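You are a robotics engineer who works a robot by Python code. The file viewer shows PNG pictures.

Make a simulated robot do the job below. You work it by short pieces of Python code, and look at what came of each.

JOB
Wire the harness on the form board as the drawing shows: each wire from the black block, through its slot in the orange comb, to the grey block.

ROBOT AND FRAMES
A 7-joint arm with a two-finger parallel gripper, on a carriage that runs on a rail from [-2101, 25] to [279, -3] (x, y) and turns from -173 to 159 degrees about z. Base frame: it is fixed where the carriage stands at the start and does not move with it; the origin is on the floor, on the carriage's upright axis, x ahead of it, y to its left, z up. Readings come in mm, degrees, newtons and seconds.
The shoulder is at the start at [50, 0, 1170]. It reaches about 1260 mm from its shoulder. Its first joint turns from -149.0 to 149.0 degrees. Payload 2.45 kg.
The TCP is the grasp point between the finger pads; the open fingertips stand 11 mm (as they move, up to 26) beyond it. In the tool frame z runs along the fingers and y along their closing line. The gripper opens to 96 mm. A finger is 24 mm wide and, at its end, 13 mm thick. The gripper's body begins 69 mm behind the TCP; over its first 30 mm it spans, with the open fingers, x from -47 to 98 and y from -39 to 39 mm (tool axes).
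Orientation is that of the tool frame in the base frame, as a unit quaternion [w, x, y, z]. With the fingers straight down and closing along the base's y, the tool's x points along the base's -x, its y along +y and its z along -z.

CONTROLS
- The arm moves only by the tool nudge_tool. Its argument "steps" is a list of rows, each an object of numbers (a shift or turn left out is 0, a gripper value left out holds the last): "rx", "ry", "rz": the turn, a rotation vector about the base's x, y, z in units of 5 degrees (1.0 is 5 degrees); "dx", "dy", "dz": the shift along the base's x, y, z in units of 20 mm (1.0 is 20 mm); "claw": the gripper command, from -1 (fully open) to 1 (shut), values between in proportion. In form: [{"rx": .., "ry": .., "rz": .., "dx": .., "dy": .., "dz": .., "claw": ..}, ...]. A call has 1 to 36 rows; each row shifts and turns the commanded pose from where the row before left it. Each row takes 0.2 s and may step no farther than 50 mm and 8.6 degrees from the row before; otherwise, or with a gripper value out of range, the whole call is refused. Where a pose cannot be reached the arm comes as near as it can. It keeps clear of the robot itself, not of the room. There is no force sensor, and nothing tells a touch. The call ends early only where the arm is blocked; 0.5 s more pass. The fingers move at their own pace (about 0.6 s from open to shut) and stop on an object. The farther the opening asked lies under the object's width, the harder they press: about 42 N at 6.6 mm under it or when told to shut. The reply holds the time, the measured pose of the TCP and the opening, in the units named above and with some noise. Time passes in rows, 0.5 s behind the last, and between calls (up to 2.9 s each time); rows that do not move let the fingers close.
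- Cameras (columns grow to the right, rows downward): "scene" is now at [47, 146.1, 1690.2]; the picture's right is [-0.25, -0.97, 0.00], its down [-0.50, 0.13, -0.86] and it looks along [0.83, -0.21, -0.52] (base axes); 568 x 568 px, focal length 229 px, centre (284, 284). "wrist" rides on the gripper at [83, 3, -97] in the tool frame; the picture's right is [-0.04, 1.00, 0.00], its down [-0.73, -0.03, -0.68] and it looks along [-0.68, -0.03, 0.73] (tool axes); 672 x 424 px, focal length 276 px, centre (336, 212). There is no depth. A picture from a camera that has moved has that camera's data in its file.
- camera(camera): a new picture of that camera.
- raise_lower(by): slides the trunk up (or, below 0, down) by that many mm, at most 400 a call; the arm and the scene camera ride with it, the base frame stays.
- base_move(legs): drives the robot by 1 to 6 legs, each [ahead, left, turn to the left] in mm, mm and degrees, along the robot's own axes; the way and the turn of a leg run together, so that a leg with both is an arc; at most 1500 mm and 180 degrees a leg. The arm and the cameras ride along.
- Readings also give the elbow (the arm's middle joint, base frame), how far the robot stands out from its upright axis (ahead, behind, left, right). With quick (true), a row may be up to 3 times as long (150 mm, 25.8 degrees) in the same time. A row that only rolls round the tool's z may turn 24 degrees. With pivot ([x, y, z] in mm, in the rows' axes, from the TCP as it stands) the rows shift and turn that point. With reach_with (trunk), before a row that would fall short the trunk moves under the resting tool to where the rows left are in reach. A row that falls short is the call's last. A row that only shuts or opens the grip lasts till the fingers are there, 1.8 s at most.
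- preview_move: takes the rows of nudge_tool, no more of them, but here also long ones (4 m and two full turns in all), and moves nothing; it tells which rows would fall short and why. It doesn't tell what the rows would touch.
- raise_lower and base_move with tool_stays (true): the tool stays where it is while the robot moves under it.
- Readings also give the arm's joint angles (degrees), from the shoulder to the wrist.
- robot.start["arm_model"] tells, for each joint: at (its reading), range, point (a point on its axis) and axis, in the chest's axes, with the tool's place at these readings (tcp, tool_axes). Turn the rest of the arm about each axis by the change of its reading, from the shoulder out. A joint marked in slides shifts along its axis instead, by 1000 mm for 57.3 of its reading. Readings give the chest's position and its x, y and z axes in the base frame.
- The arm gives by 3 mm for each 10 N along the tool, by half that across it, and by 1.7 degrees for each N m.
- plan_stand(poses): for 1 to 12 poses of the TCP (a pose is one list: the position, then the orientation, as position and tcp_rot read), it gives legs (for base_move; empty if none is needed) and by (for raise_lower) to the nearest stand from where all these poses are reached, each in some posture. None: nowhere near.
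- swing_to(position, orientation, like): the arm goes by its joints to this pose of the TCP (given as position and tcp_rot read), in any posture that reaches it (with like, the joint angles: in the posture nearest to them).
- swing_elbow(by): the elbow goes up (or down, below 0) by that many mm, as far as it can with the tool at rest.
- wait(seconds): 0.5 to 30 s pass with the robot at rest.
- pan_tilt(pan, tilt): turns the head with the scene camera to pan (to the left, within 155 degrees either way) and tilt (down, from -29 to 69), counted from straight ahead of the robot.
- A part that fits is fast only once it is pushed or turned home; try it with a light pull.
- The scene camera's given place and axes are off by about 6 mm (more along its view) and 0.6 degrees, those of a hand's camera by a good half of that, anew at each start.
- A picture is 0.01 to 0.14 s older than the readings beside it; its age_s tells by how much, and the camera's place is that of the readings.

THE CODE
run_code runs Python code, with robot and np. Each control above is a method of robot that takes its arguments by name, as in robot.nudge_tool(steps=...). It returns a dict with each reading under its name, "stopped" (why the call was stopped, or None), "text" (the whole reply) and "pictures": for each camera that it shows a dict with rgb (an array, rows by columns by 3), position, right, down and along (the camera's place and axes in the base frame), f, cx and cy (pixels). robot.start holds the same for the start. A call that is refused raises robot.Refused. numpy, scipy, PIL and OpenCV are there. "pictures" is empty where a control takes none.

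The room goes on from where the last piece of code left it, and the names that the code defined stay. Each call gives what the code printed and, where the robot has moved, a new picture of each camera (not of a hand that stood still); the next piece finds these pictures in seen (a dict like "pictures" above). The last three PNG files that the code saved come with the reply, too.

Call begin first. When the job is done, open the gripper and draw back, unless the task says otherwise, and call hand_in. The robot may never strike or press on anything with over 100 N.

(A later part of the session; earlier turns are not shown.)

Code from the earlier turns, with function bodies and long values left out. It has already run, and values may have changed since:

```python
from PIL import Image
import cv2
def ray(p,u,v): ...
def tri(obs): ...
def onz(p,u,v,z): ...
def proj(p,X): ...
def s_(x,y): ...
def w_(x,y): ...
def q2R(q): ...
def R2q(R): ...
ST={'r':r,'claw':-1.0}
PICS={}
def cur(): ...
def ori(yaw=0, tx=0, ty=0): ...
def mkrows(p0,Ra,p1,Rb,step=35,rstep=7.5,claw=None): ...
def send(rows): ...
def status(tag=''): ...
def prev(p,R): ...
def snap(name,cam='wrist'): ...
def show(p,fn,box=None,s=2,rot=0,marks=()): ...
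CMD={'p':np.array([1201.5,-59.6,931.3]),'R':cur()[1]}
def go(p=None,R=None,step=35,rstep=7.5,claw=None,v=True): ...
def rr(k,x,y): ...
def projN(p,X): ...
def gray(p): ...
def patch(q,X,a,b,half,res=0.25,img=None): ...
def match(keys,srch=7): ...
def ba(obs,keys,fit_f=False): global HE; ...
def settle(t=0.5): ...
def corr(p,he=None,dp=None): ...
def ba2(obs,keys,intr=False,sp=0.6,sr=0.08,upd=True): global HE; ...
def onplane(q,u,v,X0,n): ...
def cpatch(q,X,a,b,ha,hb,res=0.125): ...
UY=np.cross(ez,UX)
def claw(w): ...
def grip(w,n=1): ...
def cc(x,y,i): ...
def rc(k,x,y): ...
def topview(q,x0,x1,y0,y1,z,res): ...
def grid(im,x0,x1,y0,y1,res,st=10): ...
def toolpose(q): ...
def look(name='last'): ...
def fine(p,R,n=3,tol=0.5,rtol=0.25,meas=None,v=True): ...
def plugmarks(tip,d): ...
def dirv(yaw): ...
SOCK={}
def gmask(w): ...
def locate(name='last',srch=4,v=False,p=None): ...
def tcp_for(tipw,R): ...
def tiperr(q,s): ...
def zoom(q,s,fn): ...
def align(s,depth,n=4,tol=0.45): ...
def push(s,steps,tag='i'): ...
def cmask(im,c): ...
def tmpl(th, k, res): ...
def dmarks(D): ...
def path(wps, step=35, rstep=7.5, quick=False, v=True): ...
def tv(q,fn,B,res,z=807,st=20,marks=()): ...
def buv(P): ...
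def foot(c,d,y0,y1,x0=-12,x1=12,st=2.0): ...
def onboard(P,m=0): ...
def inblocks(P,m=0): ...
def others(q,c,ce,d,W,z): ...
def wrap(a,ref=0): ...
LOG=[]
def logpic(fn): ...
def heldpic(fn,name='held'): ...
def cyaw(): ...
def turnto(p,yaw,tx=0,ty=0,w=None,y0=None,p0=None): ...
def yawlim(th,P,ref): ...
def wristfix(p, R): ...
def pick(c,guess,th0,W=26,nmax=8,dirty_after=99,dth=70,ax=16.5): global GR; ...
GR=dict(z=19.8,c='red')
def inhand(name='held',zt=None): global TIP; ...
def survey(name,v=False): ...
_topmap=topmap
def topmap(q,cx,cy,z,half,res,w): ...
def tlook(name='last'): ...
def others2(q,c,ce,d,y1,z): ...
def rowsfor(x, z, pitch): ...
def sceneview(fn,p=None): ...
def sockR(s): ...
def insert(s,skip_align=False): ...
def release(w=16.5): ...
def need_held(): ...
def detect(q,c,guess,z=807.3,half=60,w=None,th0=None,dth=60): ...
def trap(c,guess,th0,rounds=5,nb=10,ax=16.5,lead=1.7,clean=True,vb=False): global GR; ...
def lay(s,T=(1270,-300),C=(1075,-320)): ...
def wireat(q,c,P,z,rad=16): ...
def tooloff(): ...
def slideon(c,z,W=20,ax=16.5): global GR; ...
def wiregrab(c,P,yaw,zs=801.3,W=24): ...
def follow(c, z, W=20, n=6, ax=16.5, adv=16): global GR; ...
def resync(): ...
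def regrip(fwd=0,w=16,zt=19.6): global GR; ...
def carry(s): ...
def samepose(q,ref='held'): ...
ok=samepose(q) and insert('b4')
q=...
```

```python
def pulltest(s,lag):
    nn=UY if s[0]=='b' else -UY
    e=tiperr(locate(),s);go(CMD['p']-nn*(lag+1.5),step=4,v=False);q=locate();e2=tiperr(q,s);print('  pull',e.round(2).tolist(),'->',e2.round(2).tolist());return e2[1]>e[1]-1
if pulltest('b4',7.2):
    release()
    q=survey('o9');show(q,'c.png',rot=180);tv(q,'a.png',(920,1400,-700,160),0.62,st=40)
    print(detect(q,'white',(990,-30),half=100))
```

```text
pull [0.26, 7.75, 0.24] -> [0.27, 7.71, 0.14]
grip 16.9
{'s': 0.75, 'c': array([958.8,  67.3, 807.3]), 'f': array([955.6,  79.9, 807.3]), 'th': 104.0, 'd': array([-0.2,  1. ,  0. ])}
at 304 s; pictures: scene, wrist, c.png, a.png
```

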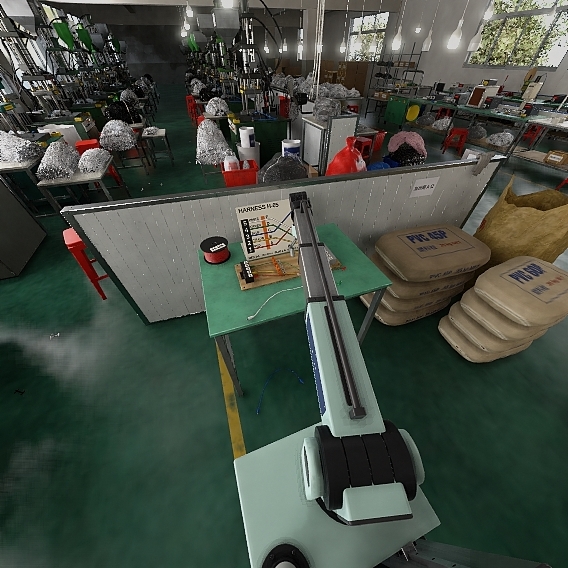

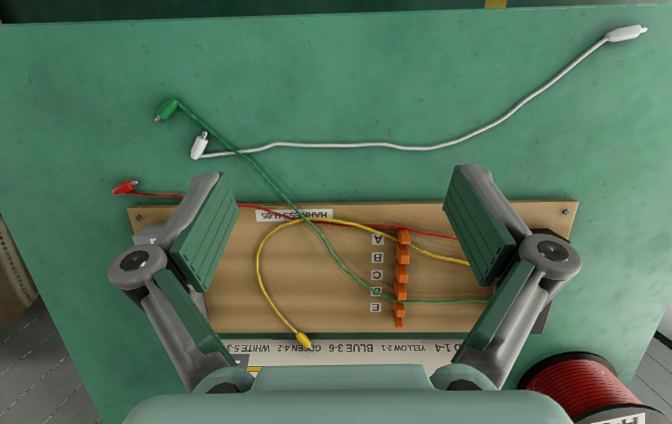

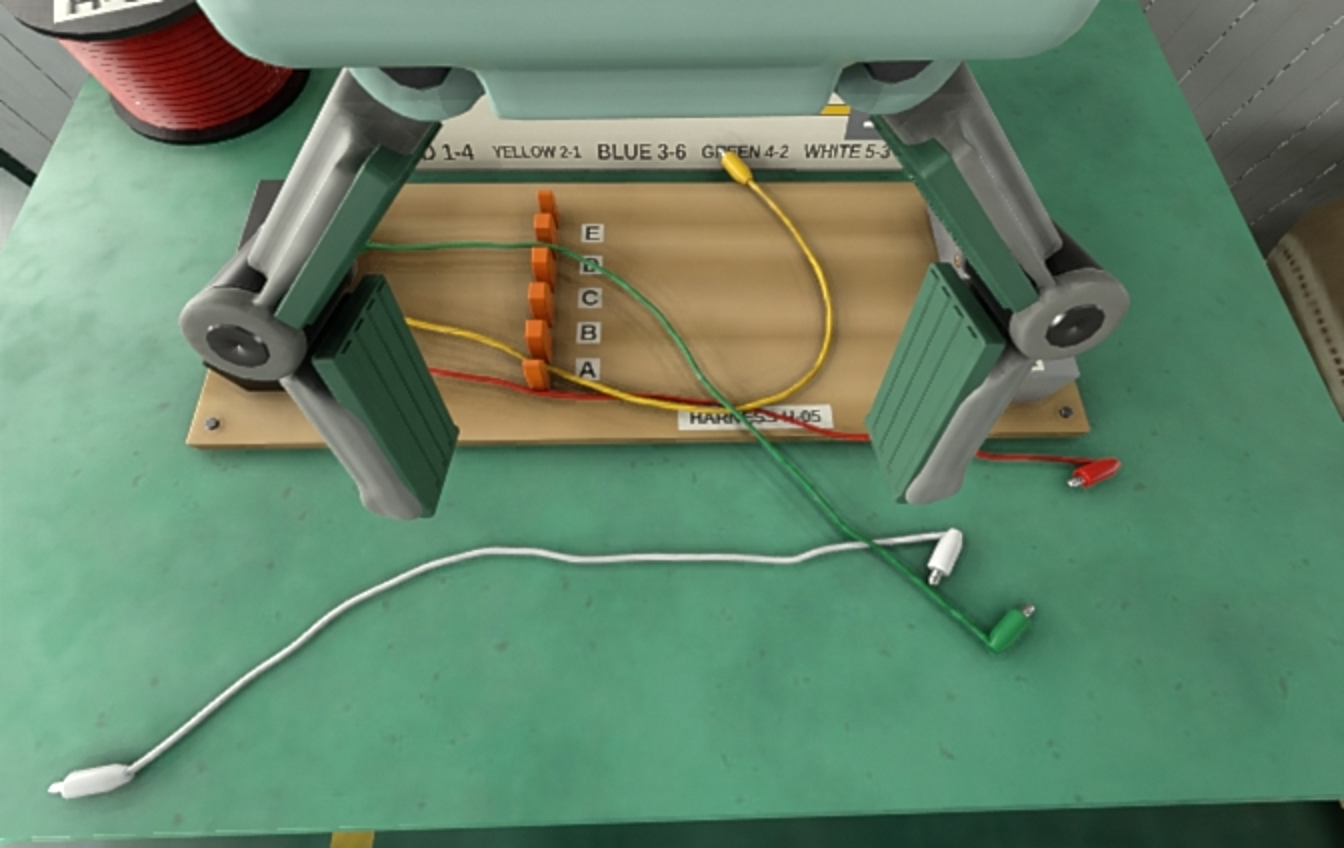

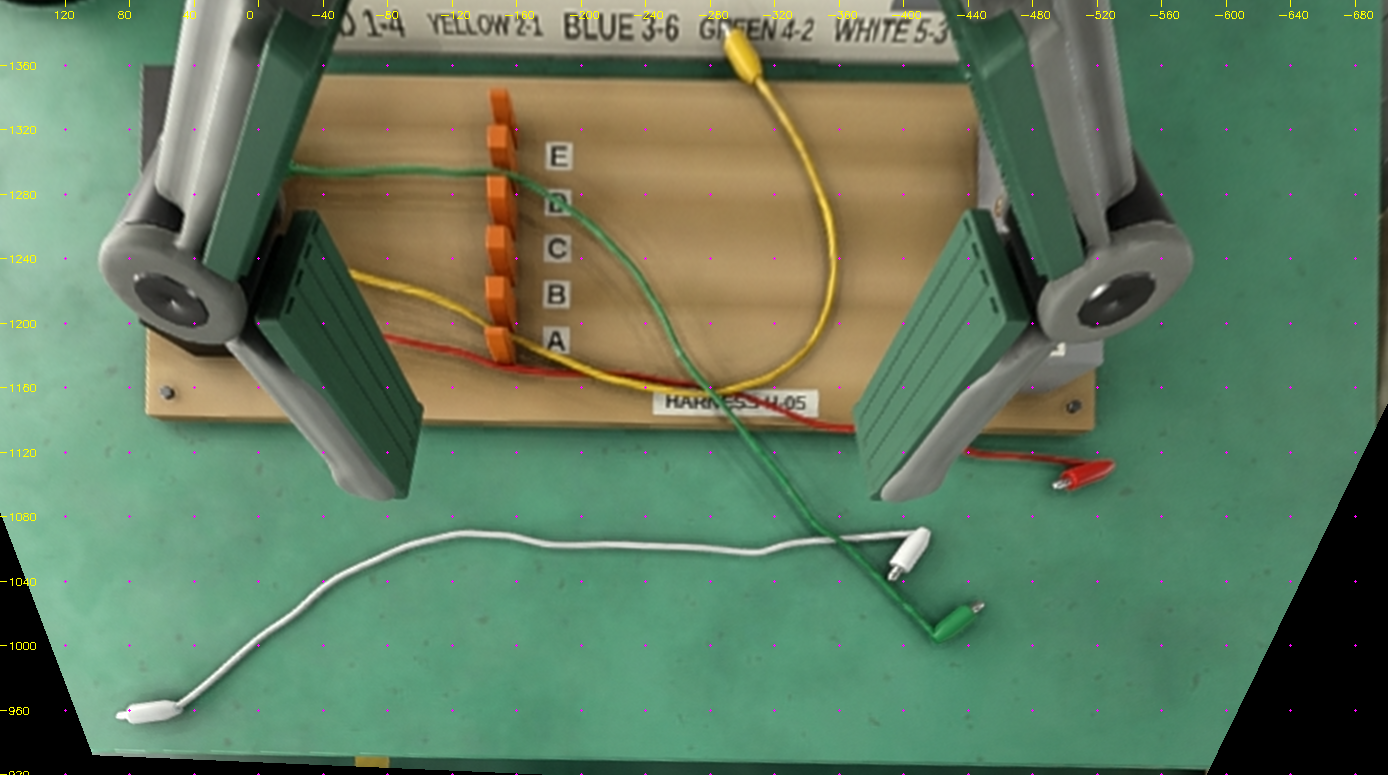

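```python
def tooloff():
    q=look();t,Rm=toolpose(q);return q,t,(CMD['p']-(2*t+cur()[0])/3).clip(-5,5)
def wiregrab(c,P,yaw,zs=801.3,W=24,close=True):
    path(turnto([P[0],P[1],zs+50],yaw,w=W),step=70,rstep=22,quick=True,v=False)
    q,t,off=tooloff();r=wireat(q,c,P,zs+2);ST['wq']=q
    if r is None: print('no wire');return False
    P2,d=r;y2=wrap(np.degrees(np.arctan2(d[1],d[0])),yaw)
    if abs(y2-yaw)>90: y2=wrap(y2+180,yaw)
    y2=yawlim(y2,P2,yaw);print('  wire at',P2,'yaw',round(y2))
    T=np.array([P2[0]+off[0]*.7,P2[1]+off[1]*.7,zs+24.7+off[2]*.8])
    path([(T+[0,0,12],ori(y2),W),(T,ori(y2),W),(T,ori(y2),W),(T,ori(y2),0 if close else 14)],step=30,rstep=20,quick=True,v=False)
    print('  wire grip',ST['r']['grip_width'],'z',toolpose(look('wg'))[0][2].round(1));return True
LOG.clear()
ok=wiregrab('white',np.array([1000,4,803]),130,W=40)
show(PICS['wg'],'c.png',rot=180)
if ok:
    path([(CMD['p']+[50,-10,0],ori(cyaw()-10),None,20)],v=False)
    grip(20)
    ok=follow('white',807.3,n=8,adv=20)
    logpic('a.png')
    if ok: inhand();heldpic('b.png');print(toolpose(corr(PICS['held']))[0],cur()[0],CMD['p'])
```

```text
wire at [1001.3    5.1  803.3] yaw 130
  wire grip 0.0 z 827.1
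grip 19.9
  follow 0 s 0.64 ax 69.9 lat -7.8 da -12
  follow 1 s 0.8 ax 53.8 lat 2.0 da -4
  follow 2 s 0.71 ax 28.5 lat -3.0 da -36
gripped w 8.8 z 20.27
at 317 s; pictures: scene, wrist, c.png, a.png
```

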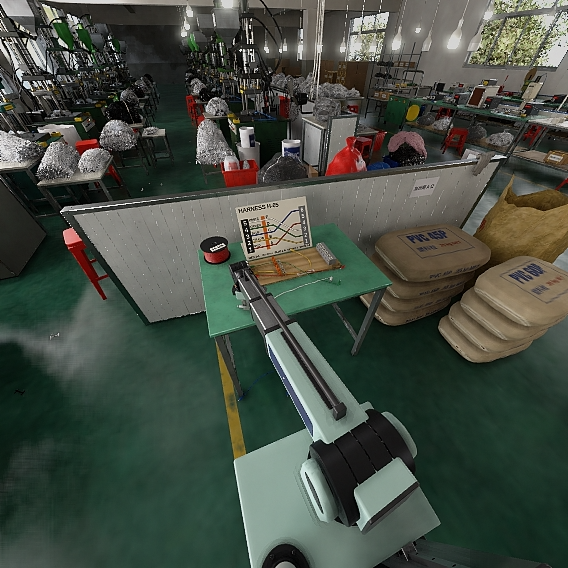

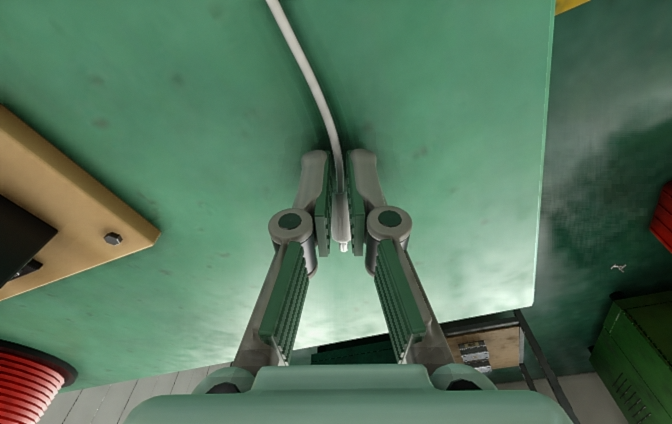

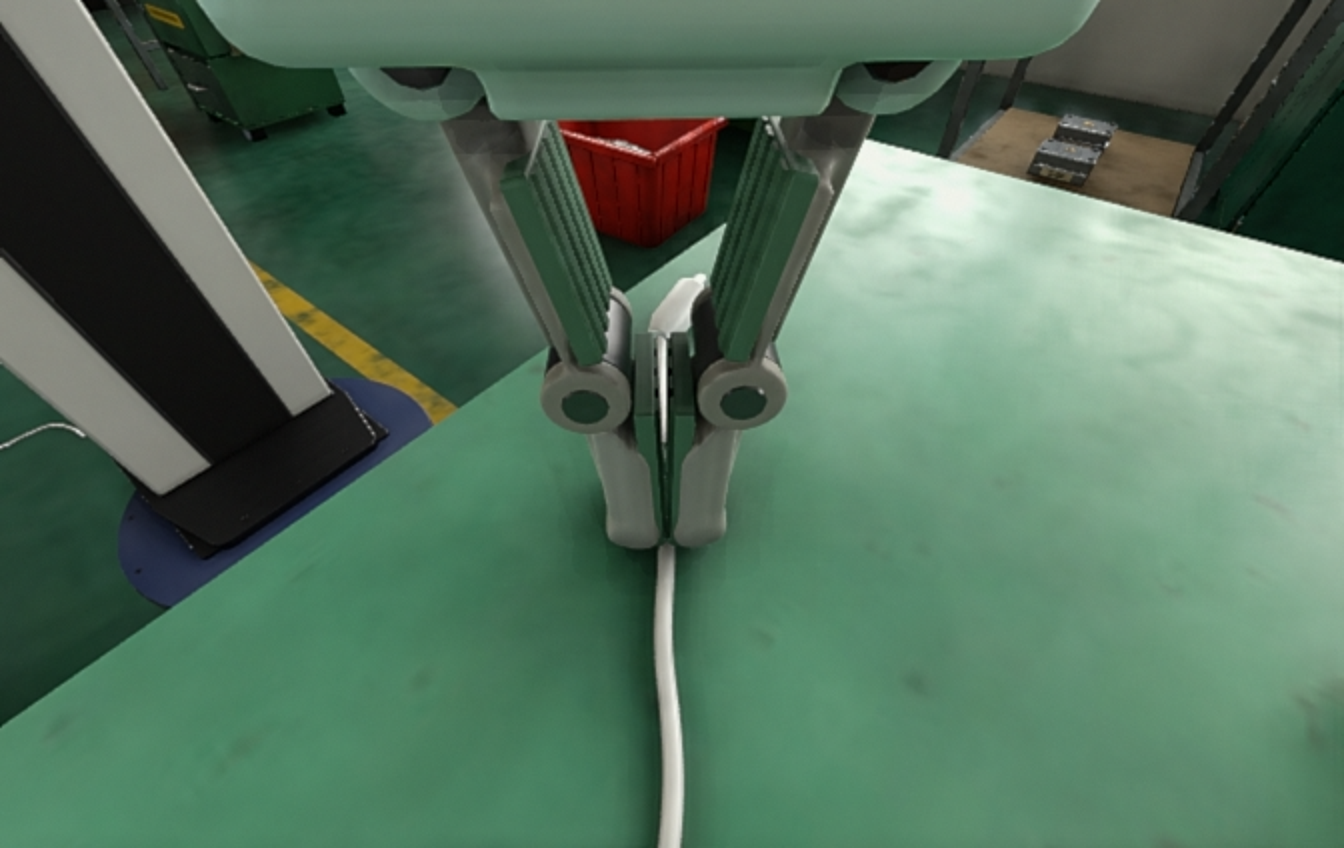

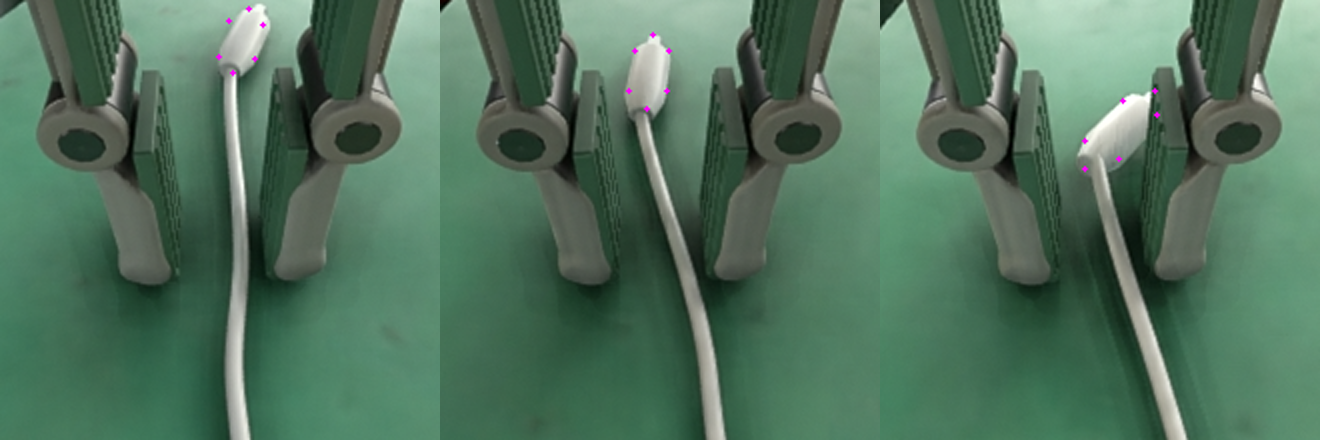

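```python
inhand()
def regrip(fwd=0,w=17,zt=19.6):
    global GR
    d=-CMD['R'].as_matrix()[:,0];t=resync();dz=GR['zp']+zt-t[2]
    path([(None,None,w),(None,None,w),(CMD['p']+d*fwd+[0,0,dz],None,w,11),(None,None,w),(None,None,w),(None,None,0)],v=False)
    q=look('held');t,Rm=toolpose(q);GR['z']=(2*t[2]+cur()[0][2])/3-GR['zp'];print('z',t[2].round(1),cur()[0][2],'cmd',CMD['p'][2].round(1),'w',ST['r']['grip_width'])
regrip(fwd=22,w=19)
inhand();heldpic('a.png')
```

```text
front row 235 TIP [-45.3  -0.3  20.3]
z 828.3 827.6 cmd 823.9 w 11.3
front row 219 TIP [-33.5  -0.3  20.8]
at 322 s; pictures: scene, wrist, a.png
```

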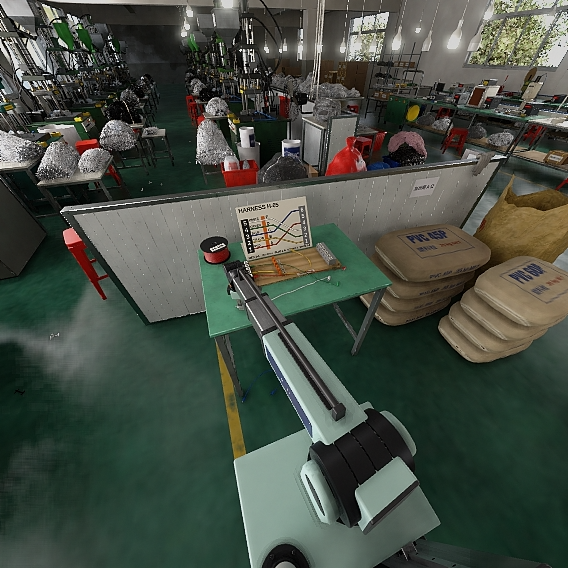

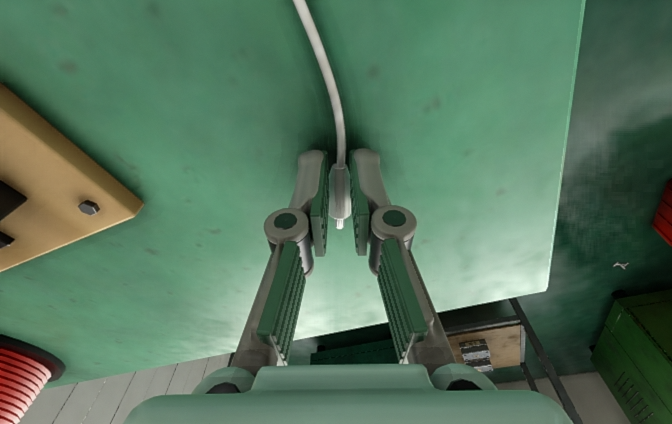

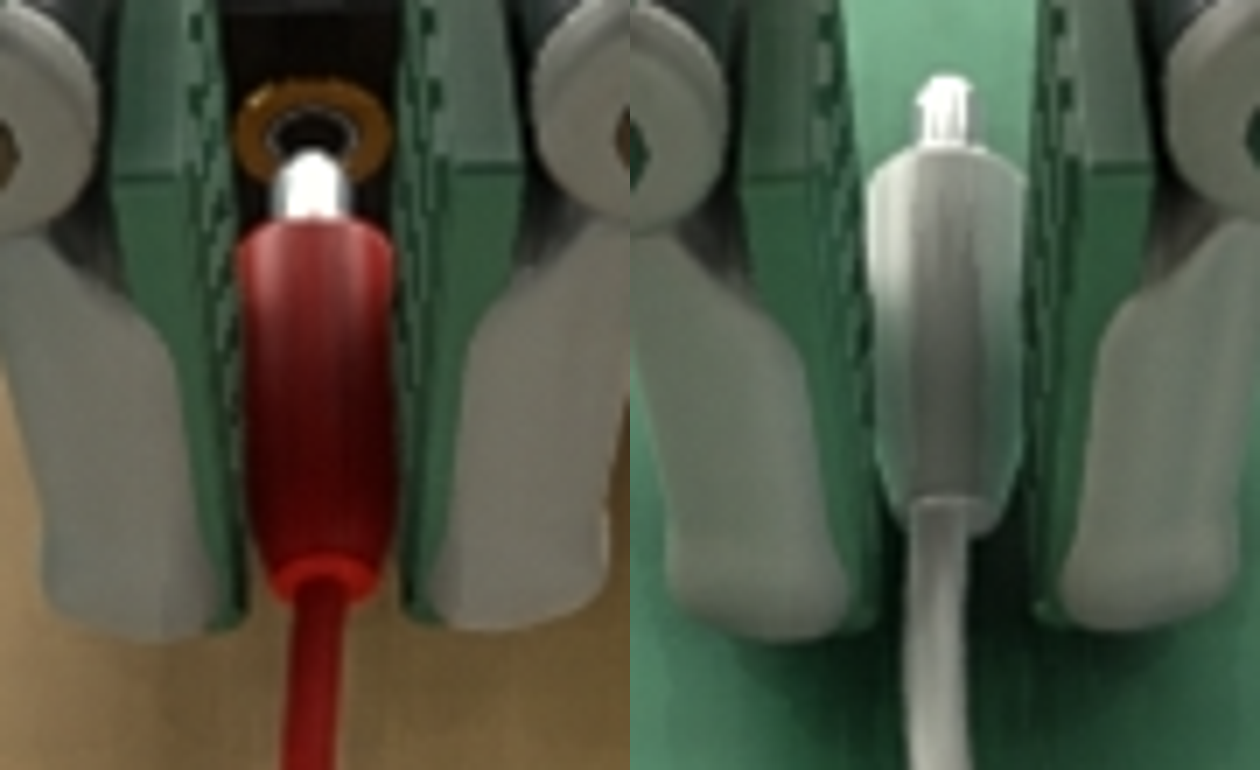

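```python
regrip(fwd=4,w=16,zt=20)
go(CMD['p']+[0,0,12],step=6);look('held')
inhand();heldpic('a.png')
```

```text
z 826.1 827.2 cmd 823.2 w 11.3
t 328.6 pos [1034.3   93.4  838.4] err [-3.2  1.2  3.2] rerr [-0.57, 0.03, 0.07] w 11.3 J [-7.9, 80.9, 7.7, 7.7, -0.6, -80.9, -59.5]
front row 221 TIP [-33.5  -0.3  19.2]
at 329 s; pictures: scene, wrist, a.png
```

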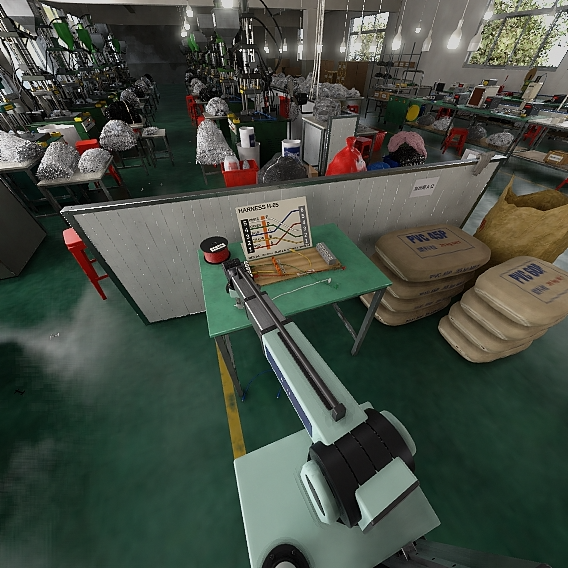

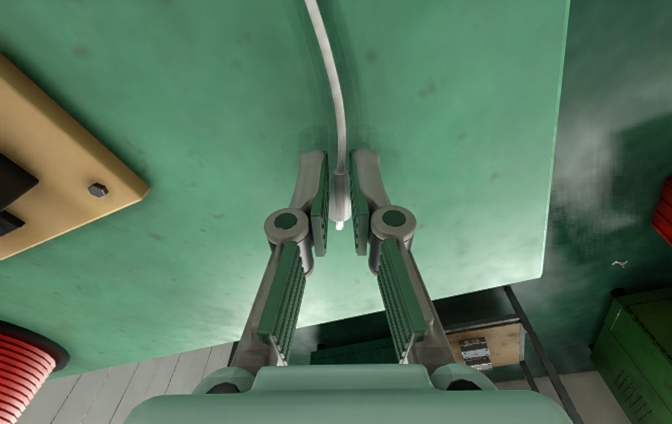

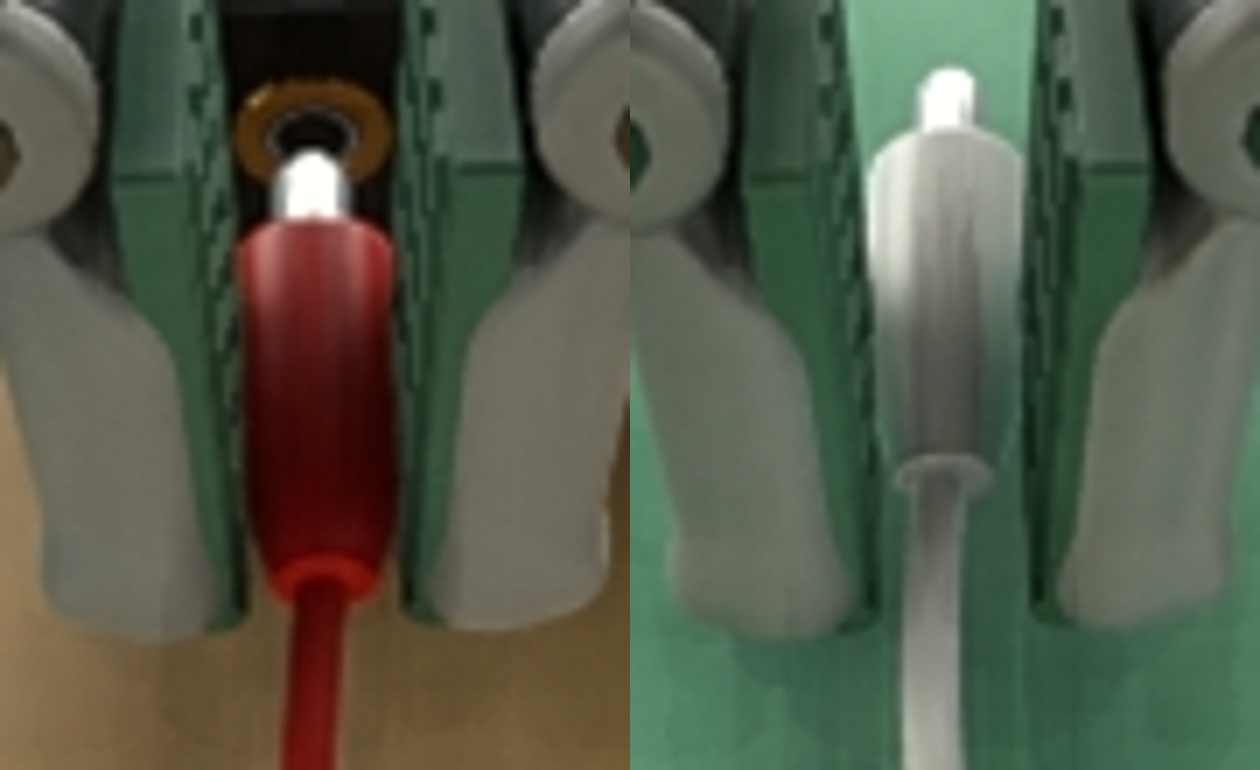

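```python
path([(CMD['p']+[0,0,-12],None,None,6)],v=False)
regrip(fwd=9,w=16,zt=20)
go(CMD['p']+[0,0,12],step=6);look('held')
inhand();heldpic('a.png')
```

```text
z 827.4 828.0 cmd 824.1 w 11.3
t 335.6 pos [1039.5  102.3  839.1] err [-1.4  1.8  3. ] rerr [-0.57, 0.03, 0.07] w 11.3 J [-8.5, 81.0, 7.8, 7.8, -0.6, -81.1, -58.9]
front row 220 TIP [-33.8  -0.3  20.3]
at 336 s; pictures: scene, wrist, a.png
```

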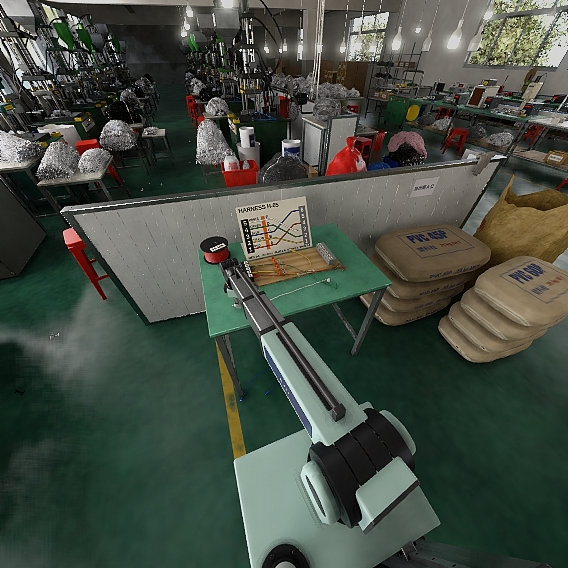

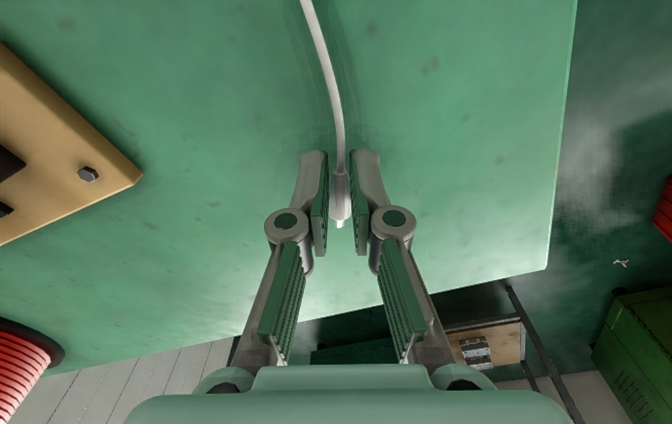

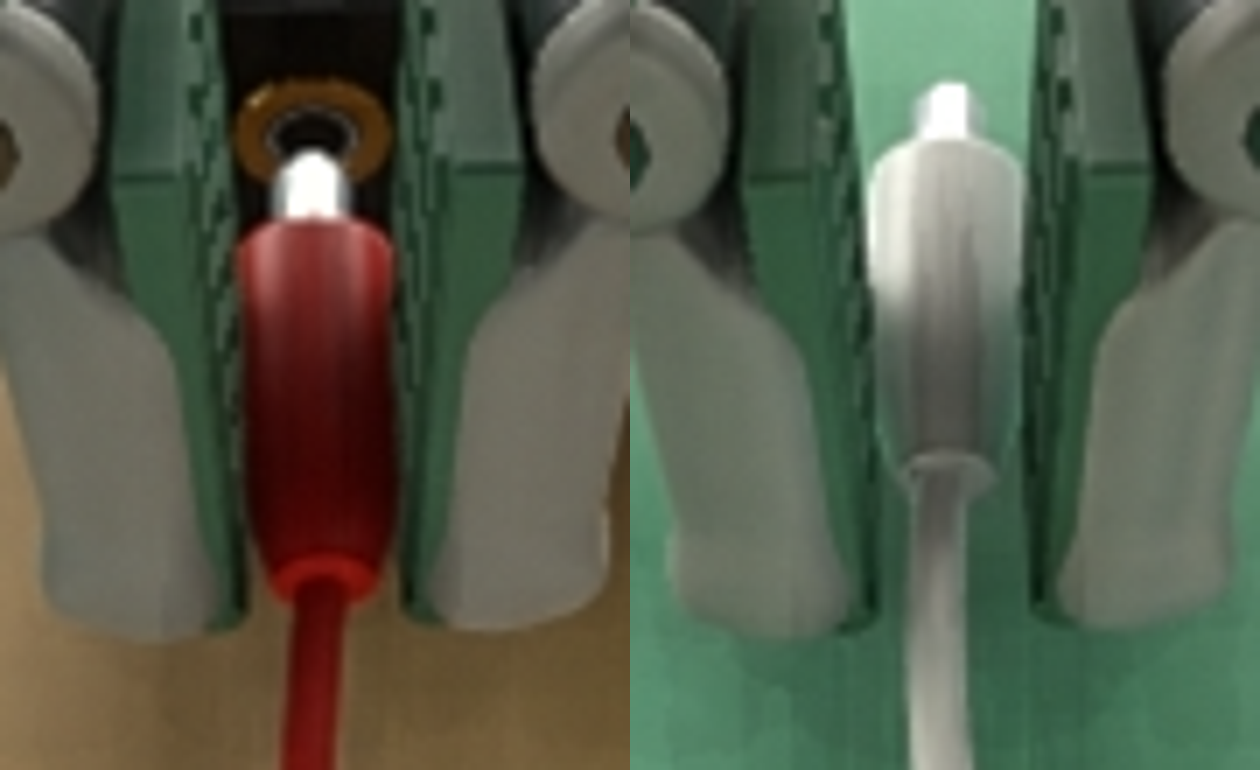

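```python
def lay(s,T,C):
    p=CMD['p'];R=sockR(s)
    path([([p[0]+15,p[1]-10,p[2]+50],None,None,17)],v=False);need_held()
    w=turnto([1070,-60,1200],89.1)
    w+=[([T[0],T[1]+50,1390],ori(89.1,0,-20)),([T[0],T[1],1390],ori(89.1,0,-20),None,13)]
    path(w,step=40);ST['sc_top']=snap('sc_top','scene');need_held()
    w=[([T[0],T[1],1330],ori(89.1,0,-20),None,18),([C[0],C[1],1330-np.hypot(T[0]-C[0],T[1]-C[1])],ori(89.1,0,-12),None,35),(tcp_for(SOCK[s]-UY*30,R)+[0,0,35],R,None,40),(tcp_for(SOCK[s]-UY*8,R)+[2,0,-1.5],R,None,20)]
    path(w);need_held()
def insert(s,skip_align=False):
    nn=UY if s[0]=='b' else -UY;ims=[]
    def rec(q): ims.append(np.array(Image.fromarray(q['rgb']).crop((305,140,375,255)).resize((350,575),Image.BICUBIC).rotate(180)))
    def done(): Image.fromarray(np.hstack(ims[-4:])).save('ins.png')
    need_held()
    q=align(s,-4.0,n=4,tol=0.6) if not skip_align else locate();rec(q)
    e=tiperr(q,s);lag0=(CMD['p']-toolpose(q)[0])@nn
    if max(abs(e[0]),abs(e[2]))>1.1: done();print('not aligned');return False
    go(CMD['p']+nn*(6.0-e[1]),step=3,v=False);q=locate();e=tiperr(q,s);rec(q);print('  first push',e.round(2).tolist(),'lag',round((CMD['p']-toolpose(q)[0])@nn-lag0,1))
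    if e[1]<0.9: done();print('blocked');return False
    go(CMD['p']+nn*8.7,step=3,v=False);q=locate();e=tiperr(q,s);lag=(CMD['p']-toolpose(q)[0])@nn-lag0;print('  second push',e.round(2).tolist(),'lag',round(lag,1))
    if lag<5.2:
        go(CMD['p']+nn*(6.2-lag),step=3,v=False);q=locate();e=tiperr(q,s);lag=(CMD['p']-toolpose(q)[0])@nn-lag0;print('  third push',e.round(2).tolist(),'lag',round(lag,1))
    rec(q);ST['lag']=lag
    if not 6.8<e[1]<10.3: done();print('depth unexpected');return False
    go(CMD['p']-nn*(lag+1.5),step=4,v=False);q=locate();e2=tiperr(q,s);rec(q);print('  light pull',e2.round(2).tolist());done()
    if e2[1]<e[1]-1.0: print('came back');return False
    return True
TIP=np.array([-34.2,-0.4,20.6])
lay('b5',(1070,-280),(1230,-330))
q=look('pre');heldpic('b.png','pre')
ok=samepose(q) and insert('b5')
if ok:
    release()
    q=survey('o10');tv(q,'c.png',(920,1400,-700,160),0.62,st=40)
```

```text
t 344.4 pos [1067.4 -278.  1392.8] err [-2.6  2.   2.8] rerr [0.0, -0.4, -0.1] w 11.3 J [22.3, 120.5, 10.9, 10.9, 7.7, -101.5, -108.5]
t 349.9 pos [1300.9  -53.6  858.3] err [-0.7  0.2  2.2] rerr [-0.3, -0.3, -0.4] w 11.3 J [2.8, 84.4, 14.9, 15.0, -0.3, -84.1, -91.5]
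  rear edge shift 0 ncc 0.78 0.78
  tip [2.14, -8.7, 0.49]
  tip [-0.43, -3.57, -0.32]
  first push [-0.08, 2.97, -0.07] lag 2.9
  second push [-0.09, 8.94, -0.46] lag 5.5
  light pull [-0.07, 8.99, -0.48]
grip 16.9
at 359 s; pictures: scene, wrist, b.png, ins.png, c.png
```

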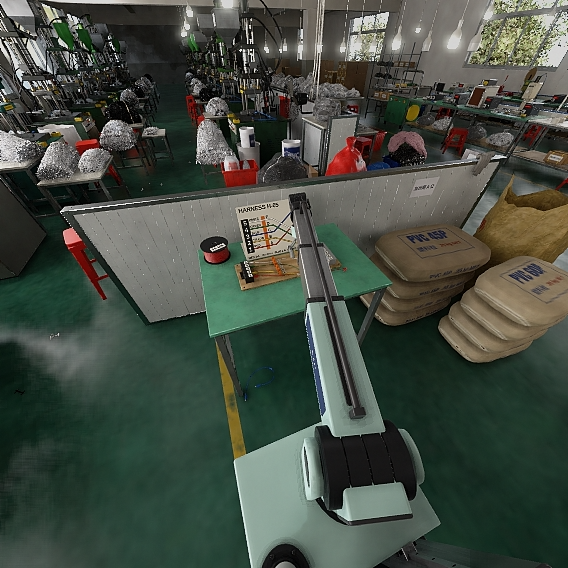

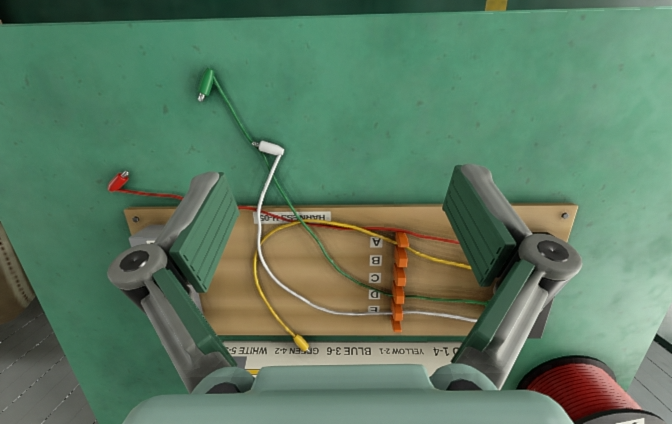

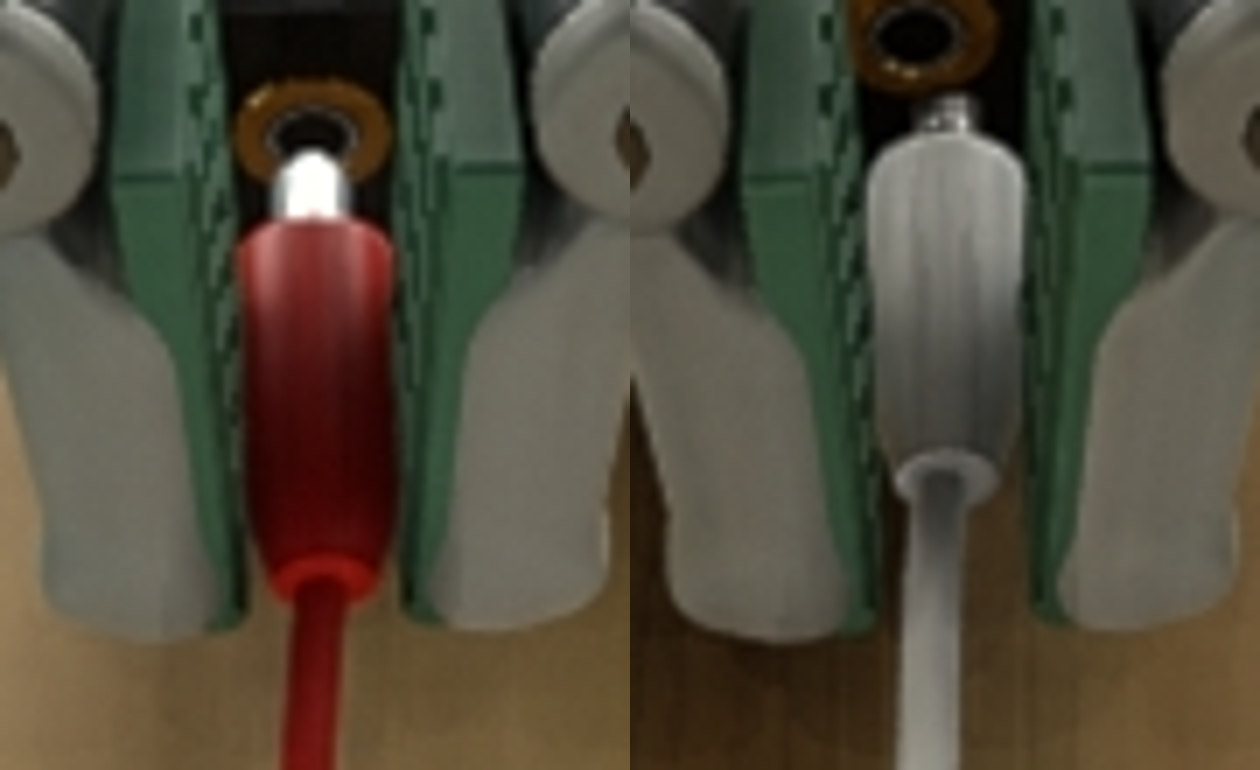

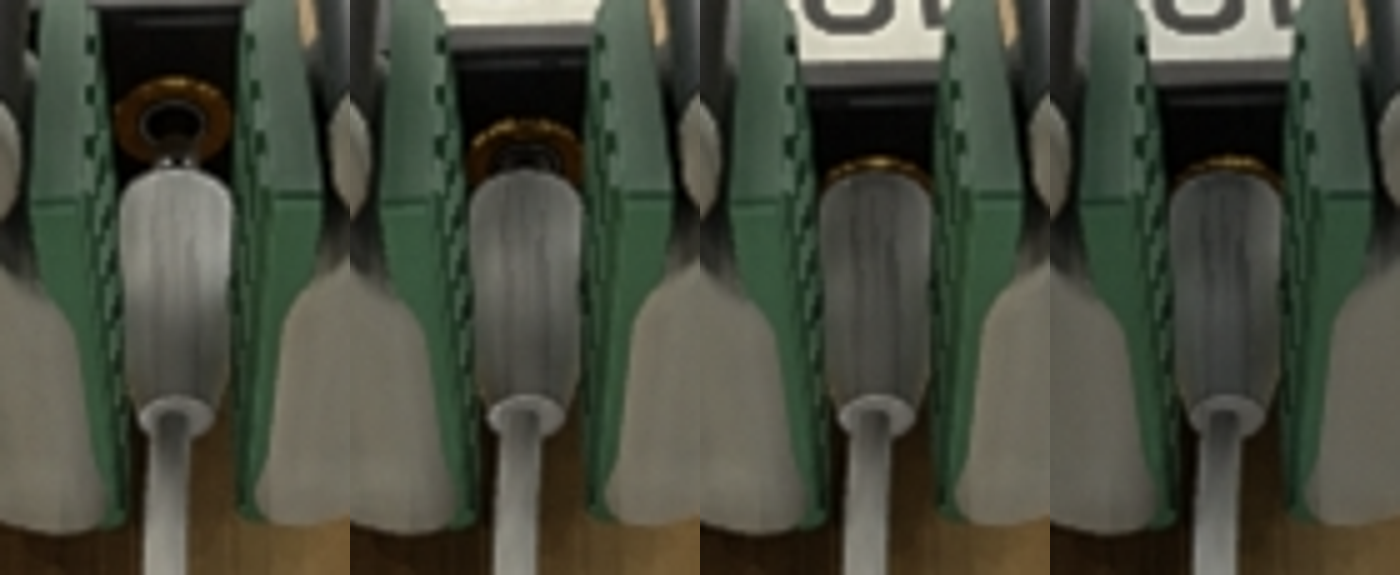

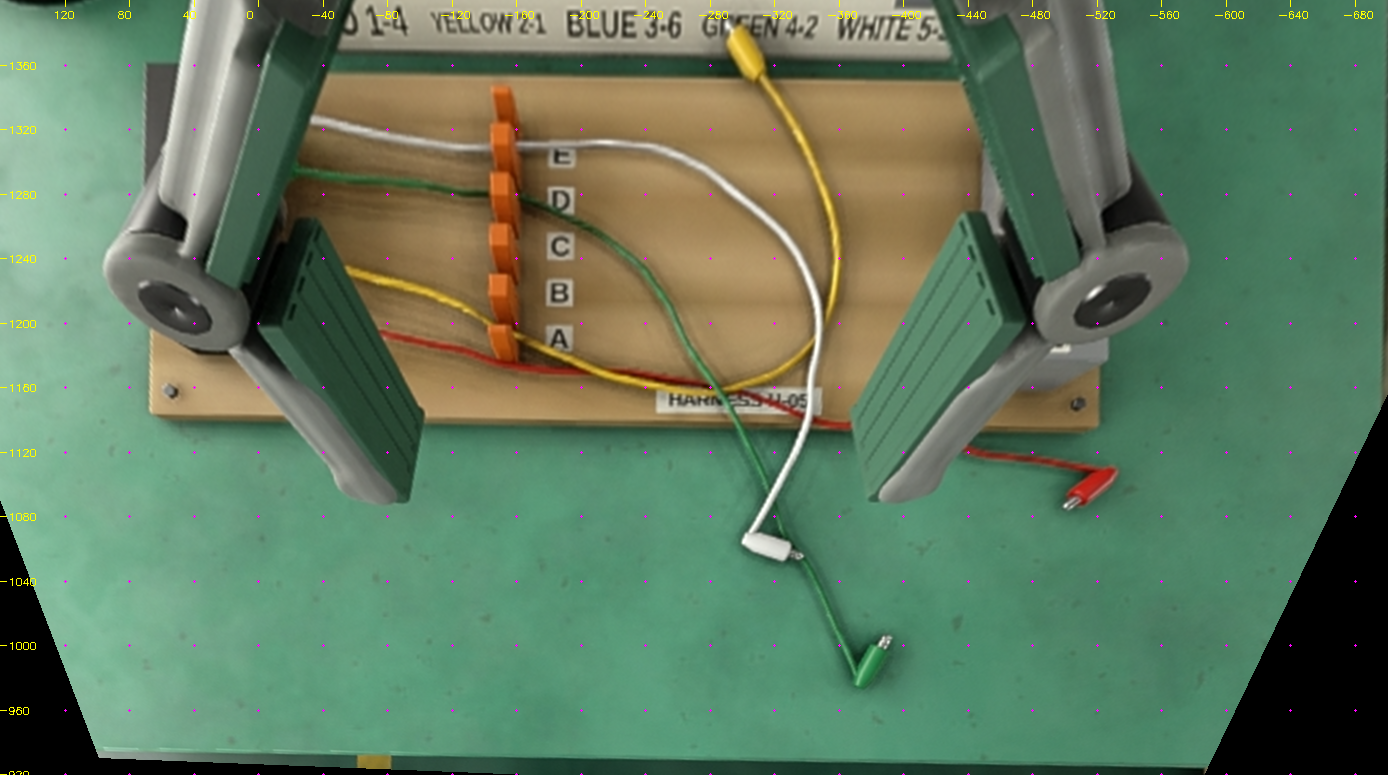

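```python
print(onz(seen['scene'],246,398,0),onz(seen['scene'],272,370,0),onz(seen['scene'],242,396,0))
path([([795,-40,1040],ori(0),96)],step=60,rstep=15,quick=True)
def trunk(by):
    p0=cur()[0];z0=ST['r']['chest position'][2]
    r=robot.raise_lower(by=by);ST['r']=r
    CMD['p']=CMD['p']+[0,0,r['chest position'][2]-z0]
    print('trunk',r['stopped'],r['time_s'],r['position'],r['chest position'],'cmd',CMD['p'])
trunk(-400);trunk(-200)
r=robot.pan_tilt(pan=5,tilt=55);ST['r']=r
q=look('f1');show(q,'a.png',rot=180)
show(snap('fs1','scene'),'b.png',s=2)
```

```text
[922. 191.   0.] [1049.   -38.1    0. ] [944.3 214.    0. ]
t 364.2 pos [ 791.   -37.6 1040.2] err [-4.   2.4  0.2] rerr [-0.6, 0.5, -0.1] w 95.8 J [3.9, 100.6, 0.5, 0.5, -0.6, -100.9, -3.8]
trunk None 369.5 [791.1, -37.3, 641.5] [274.0, -3.7, 769.9] cmd [795.  -40.  640.6]
trunk None 372.4 [790.3, -38.4, 442.6] [273.2, -3.9, 572.0] cmd [795.  -40.  442.7]
at 375 s; pictures: scene, wrist, a.png, b.png
```

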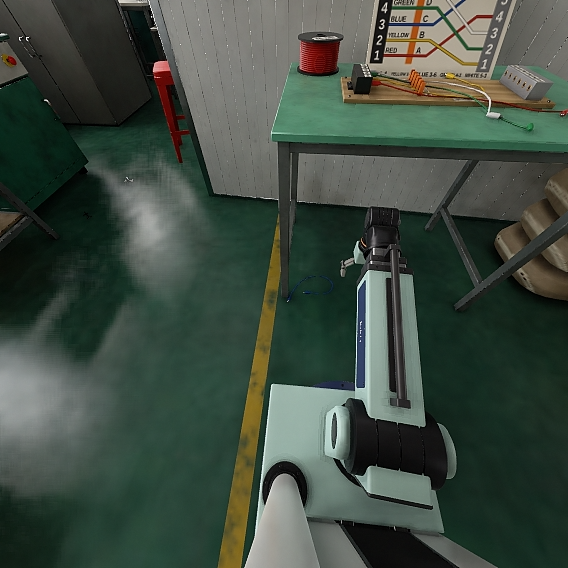

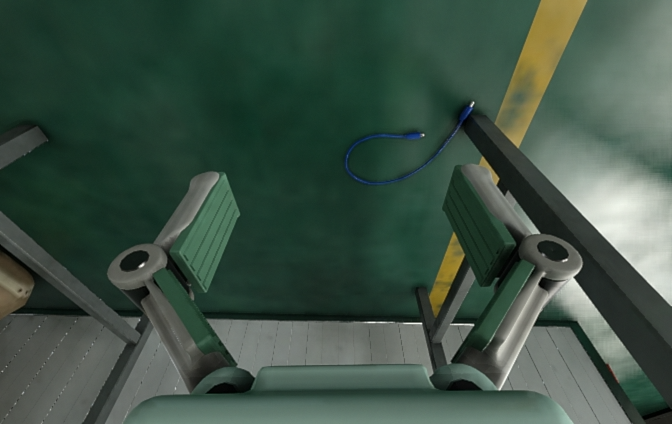

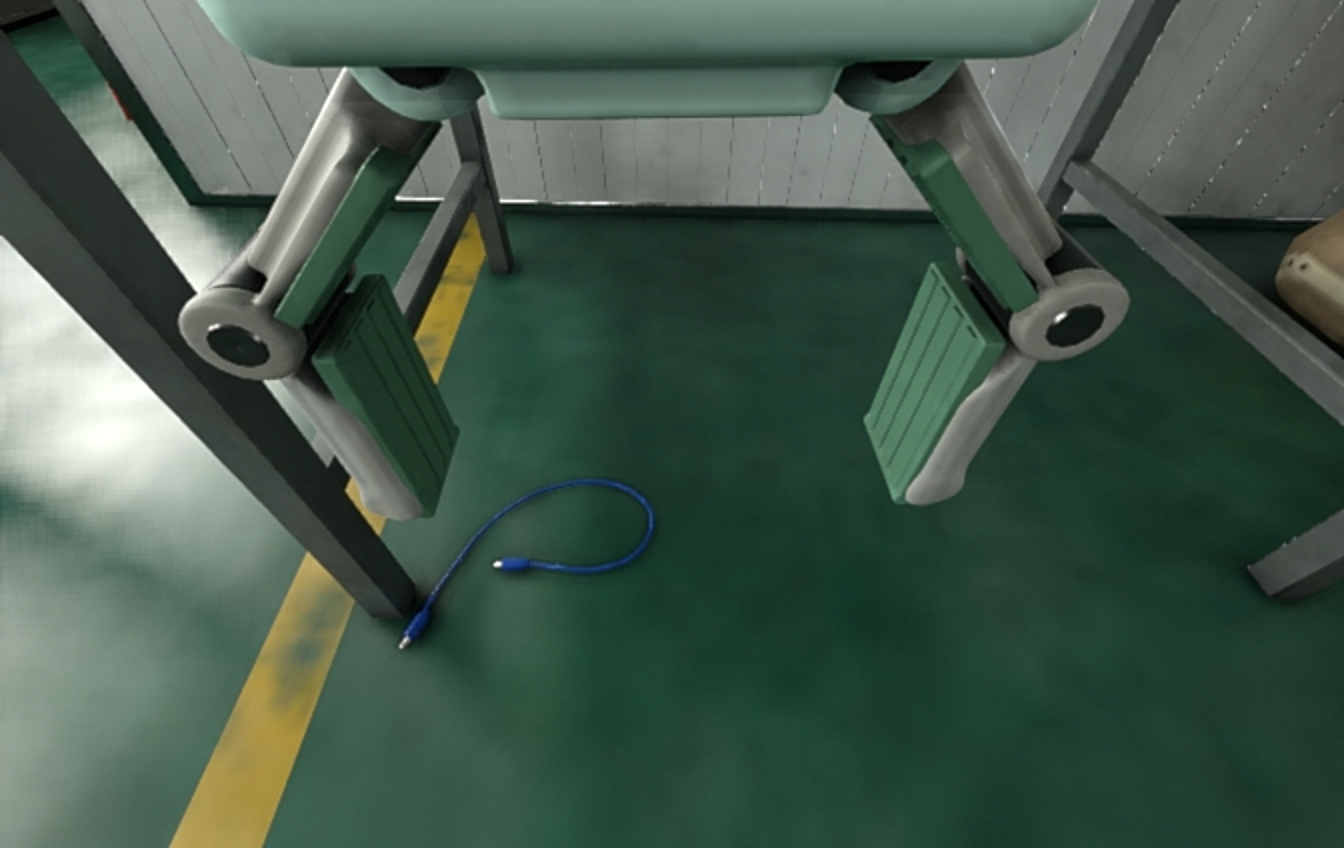

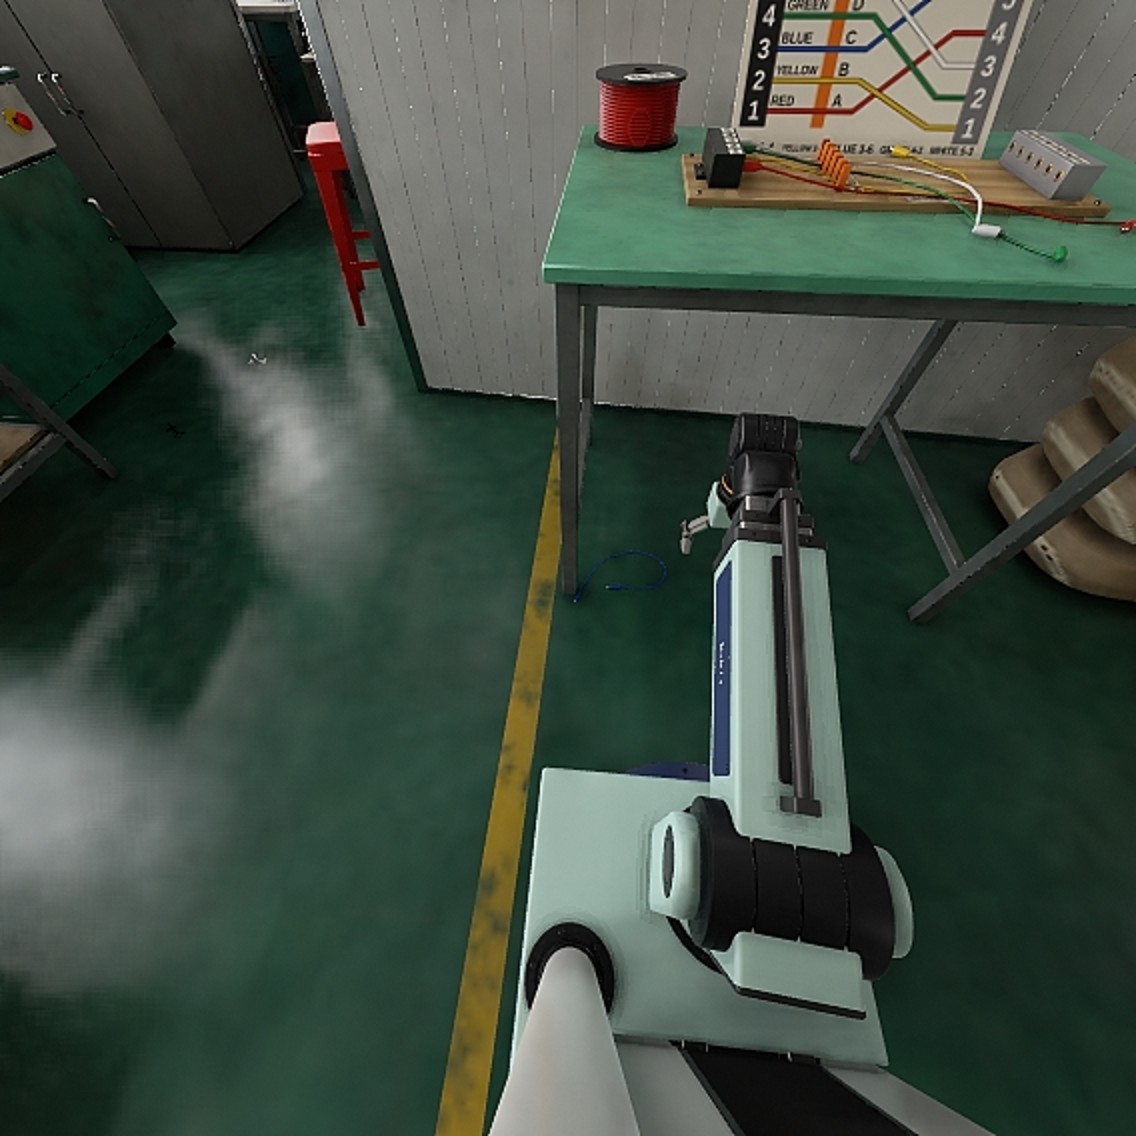

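```python
FLOOR=True
def topmap(q,cx,cy,z,half,res,w):
    im,vis,g=_topmap(q,cx,cy,z,half,res,w)
    if z<400: return im,vis,g
    Xg,Yg=np.meshgrid(cx+g,cy+g,indexing='xy')
    return im,vis*(Xg>932+0.0155*(Yg+170))*(Xg<1352),g
q=corr(PICS['f1'])
for n,(x,y) in dict(plug=(512,565),wire=(570,571),loop=(652,520),leg1=(416,600),leg2=(400,619),plug2=(417,628)).items(): print(n,onz(q,672-x/2,424-y/2,3))
path([([850,-20,300],ori(45),96),([970,-10,140],ori(90),96)],step=60,rstep=15,quick=True)
q=look('f2');show(q,'a.png',rot=180)
D=detect(q,'blue',(990,90),z=6,half=70);print(D)
tv(q,'b.png',(860,1180,-80,240),0.4,z=3,st=20)
```

```text
plug [998.2 116.1   3. ]
wire [989.   54.9   3. ]
loop [1047.6  -31.3    3. ]
leg1 [963.3 205.9   3. ]
leg2 [944.3 216.3   3. ]
plug2 [934.6 197.4   3. ]
t 379.7 pos [966.3  -5.7 136.4] err [-3.7  4.3 -3.6] rerr [-0.4, -0.4, -0.2] w 95.8 J [0.1, 71.3, 6.2, 6.2, -0.5, -70.9, -89.8]
{'s': 0.86, 'c': array([994.8, 113.1,   6. ]), 'f': array([996.1, 126.1,   6. ]), 'th': 84.0, 'd': array([0.1, 1. , 0. ])}
at 380 s; pictures: scene, wrist, a.png, b.png
```

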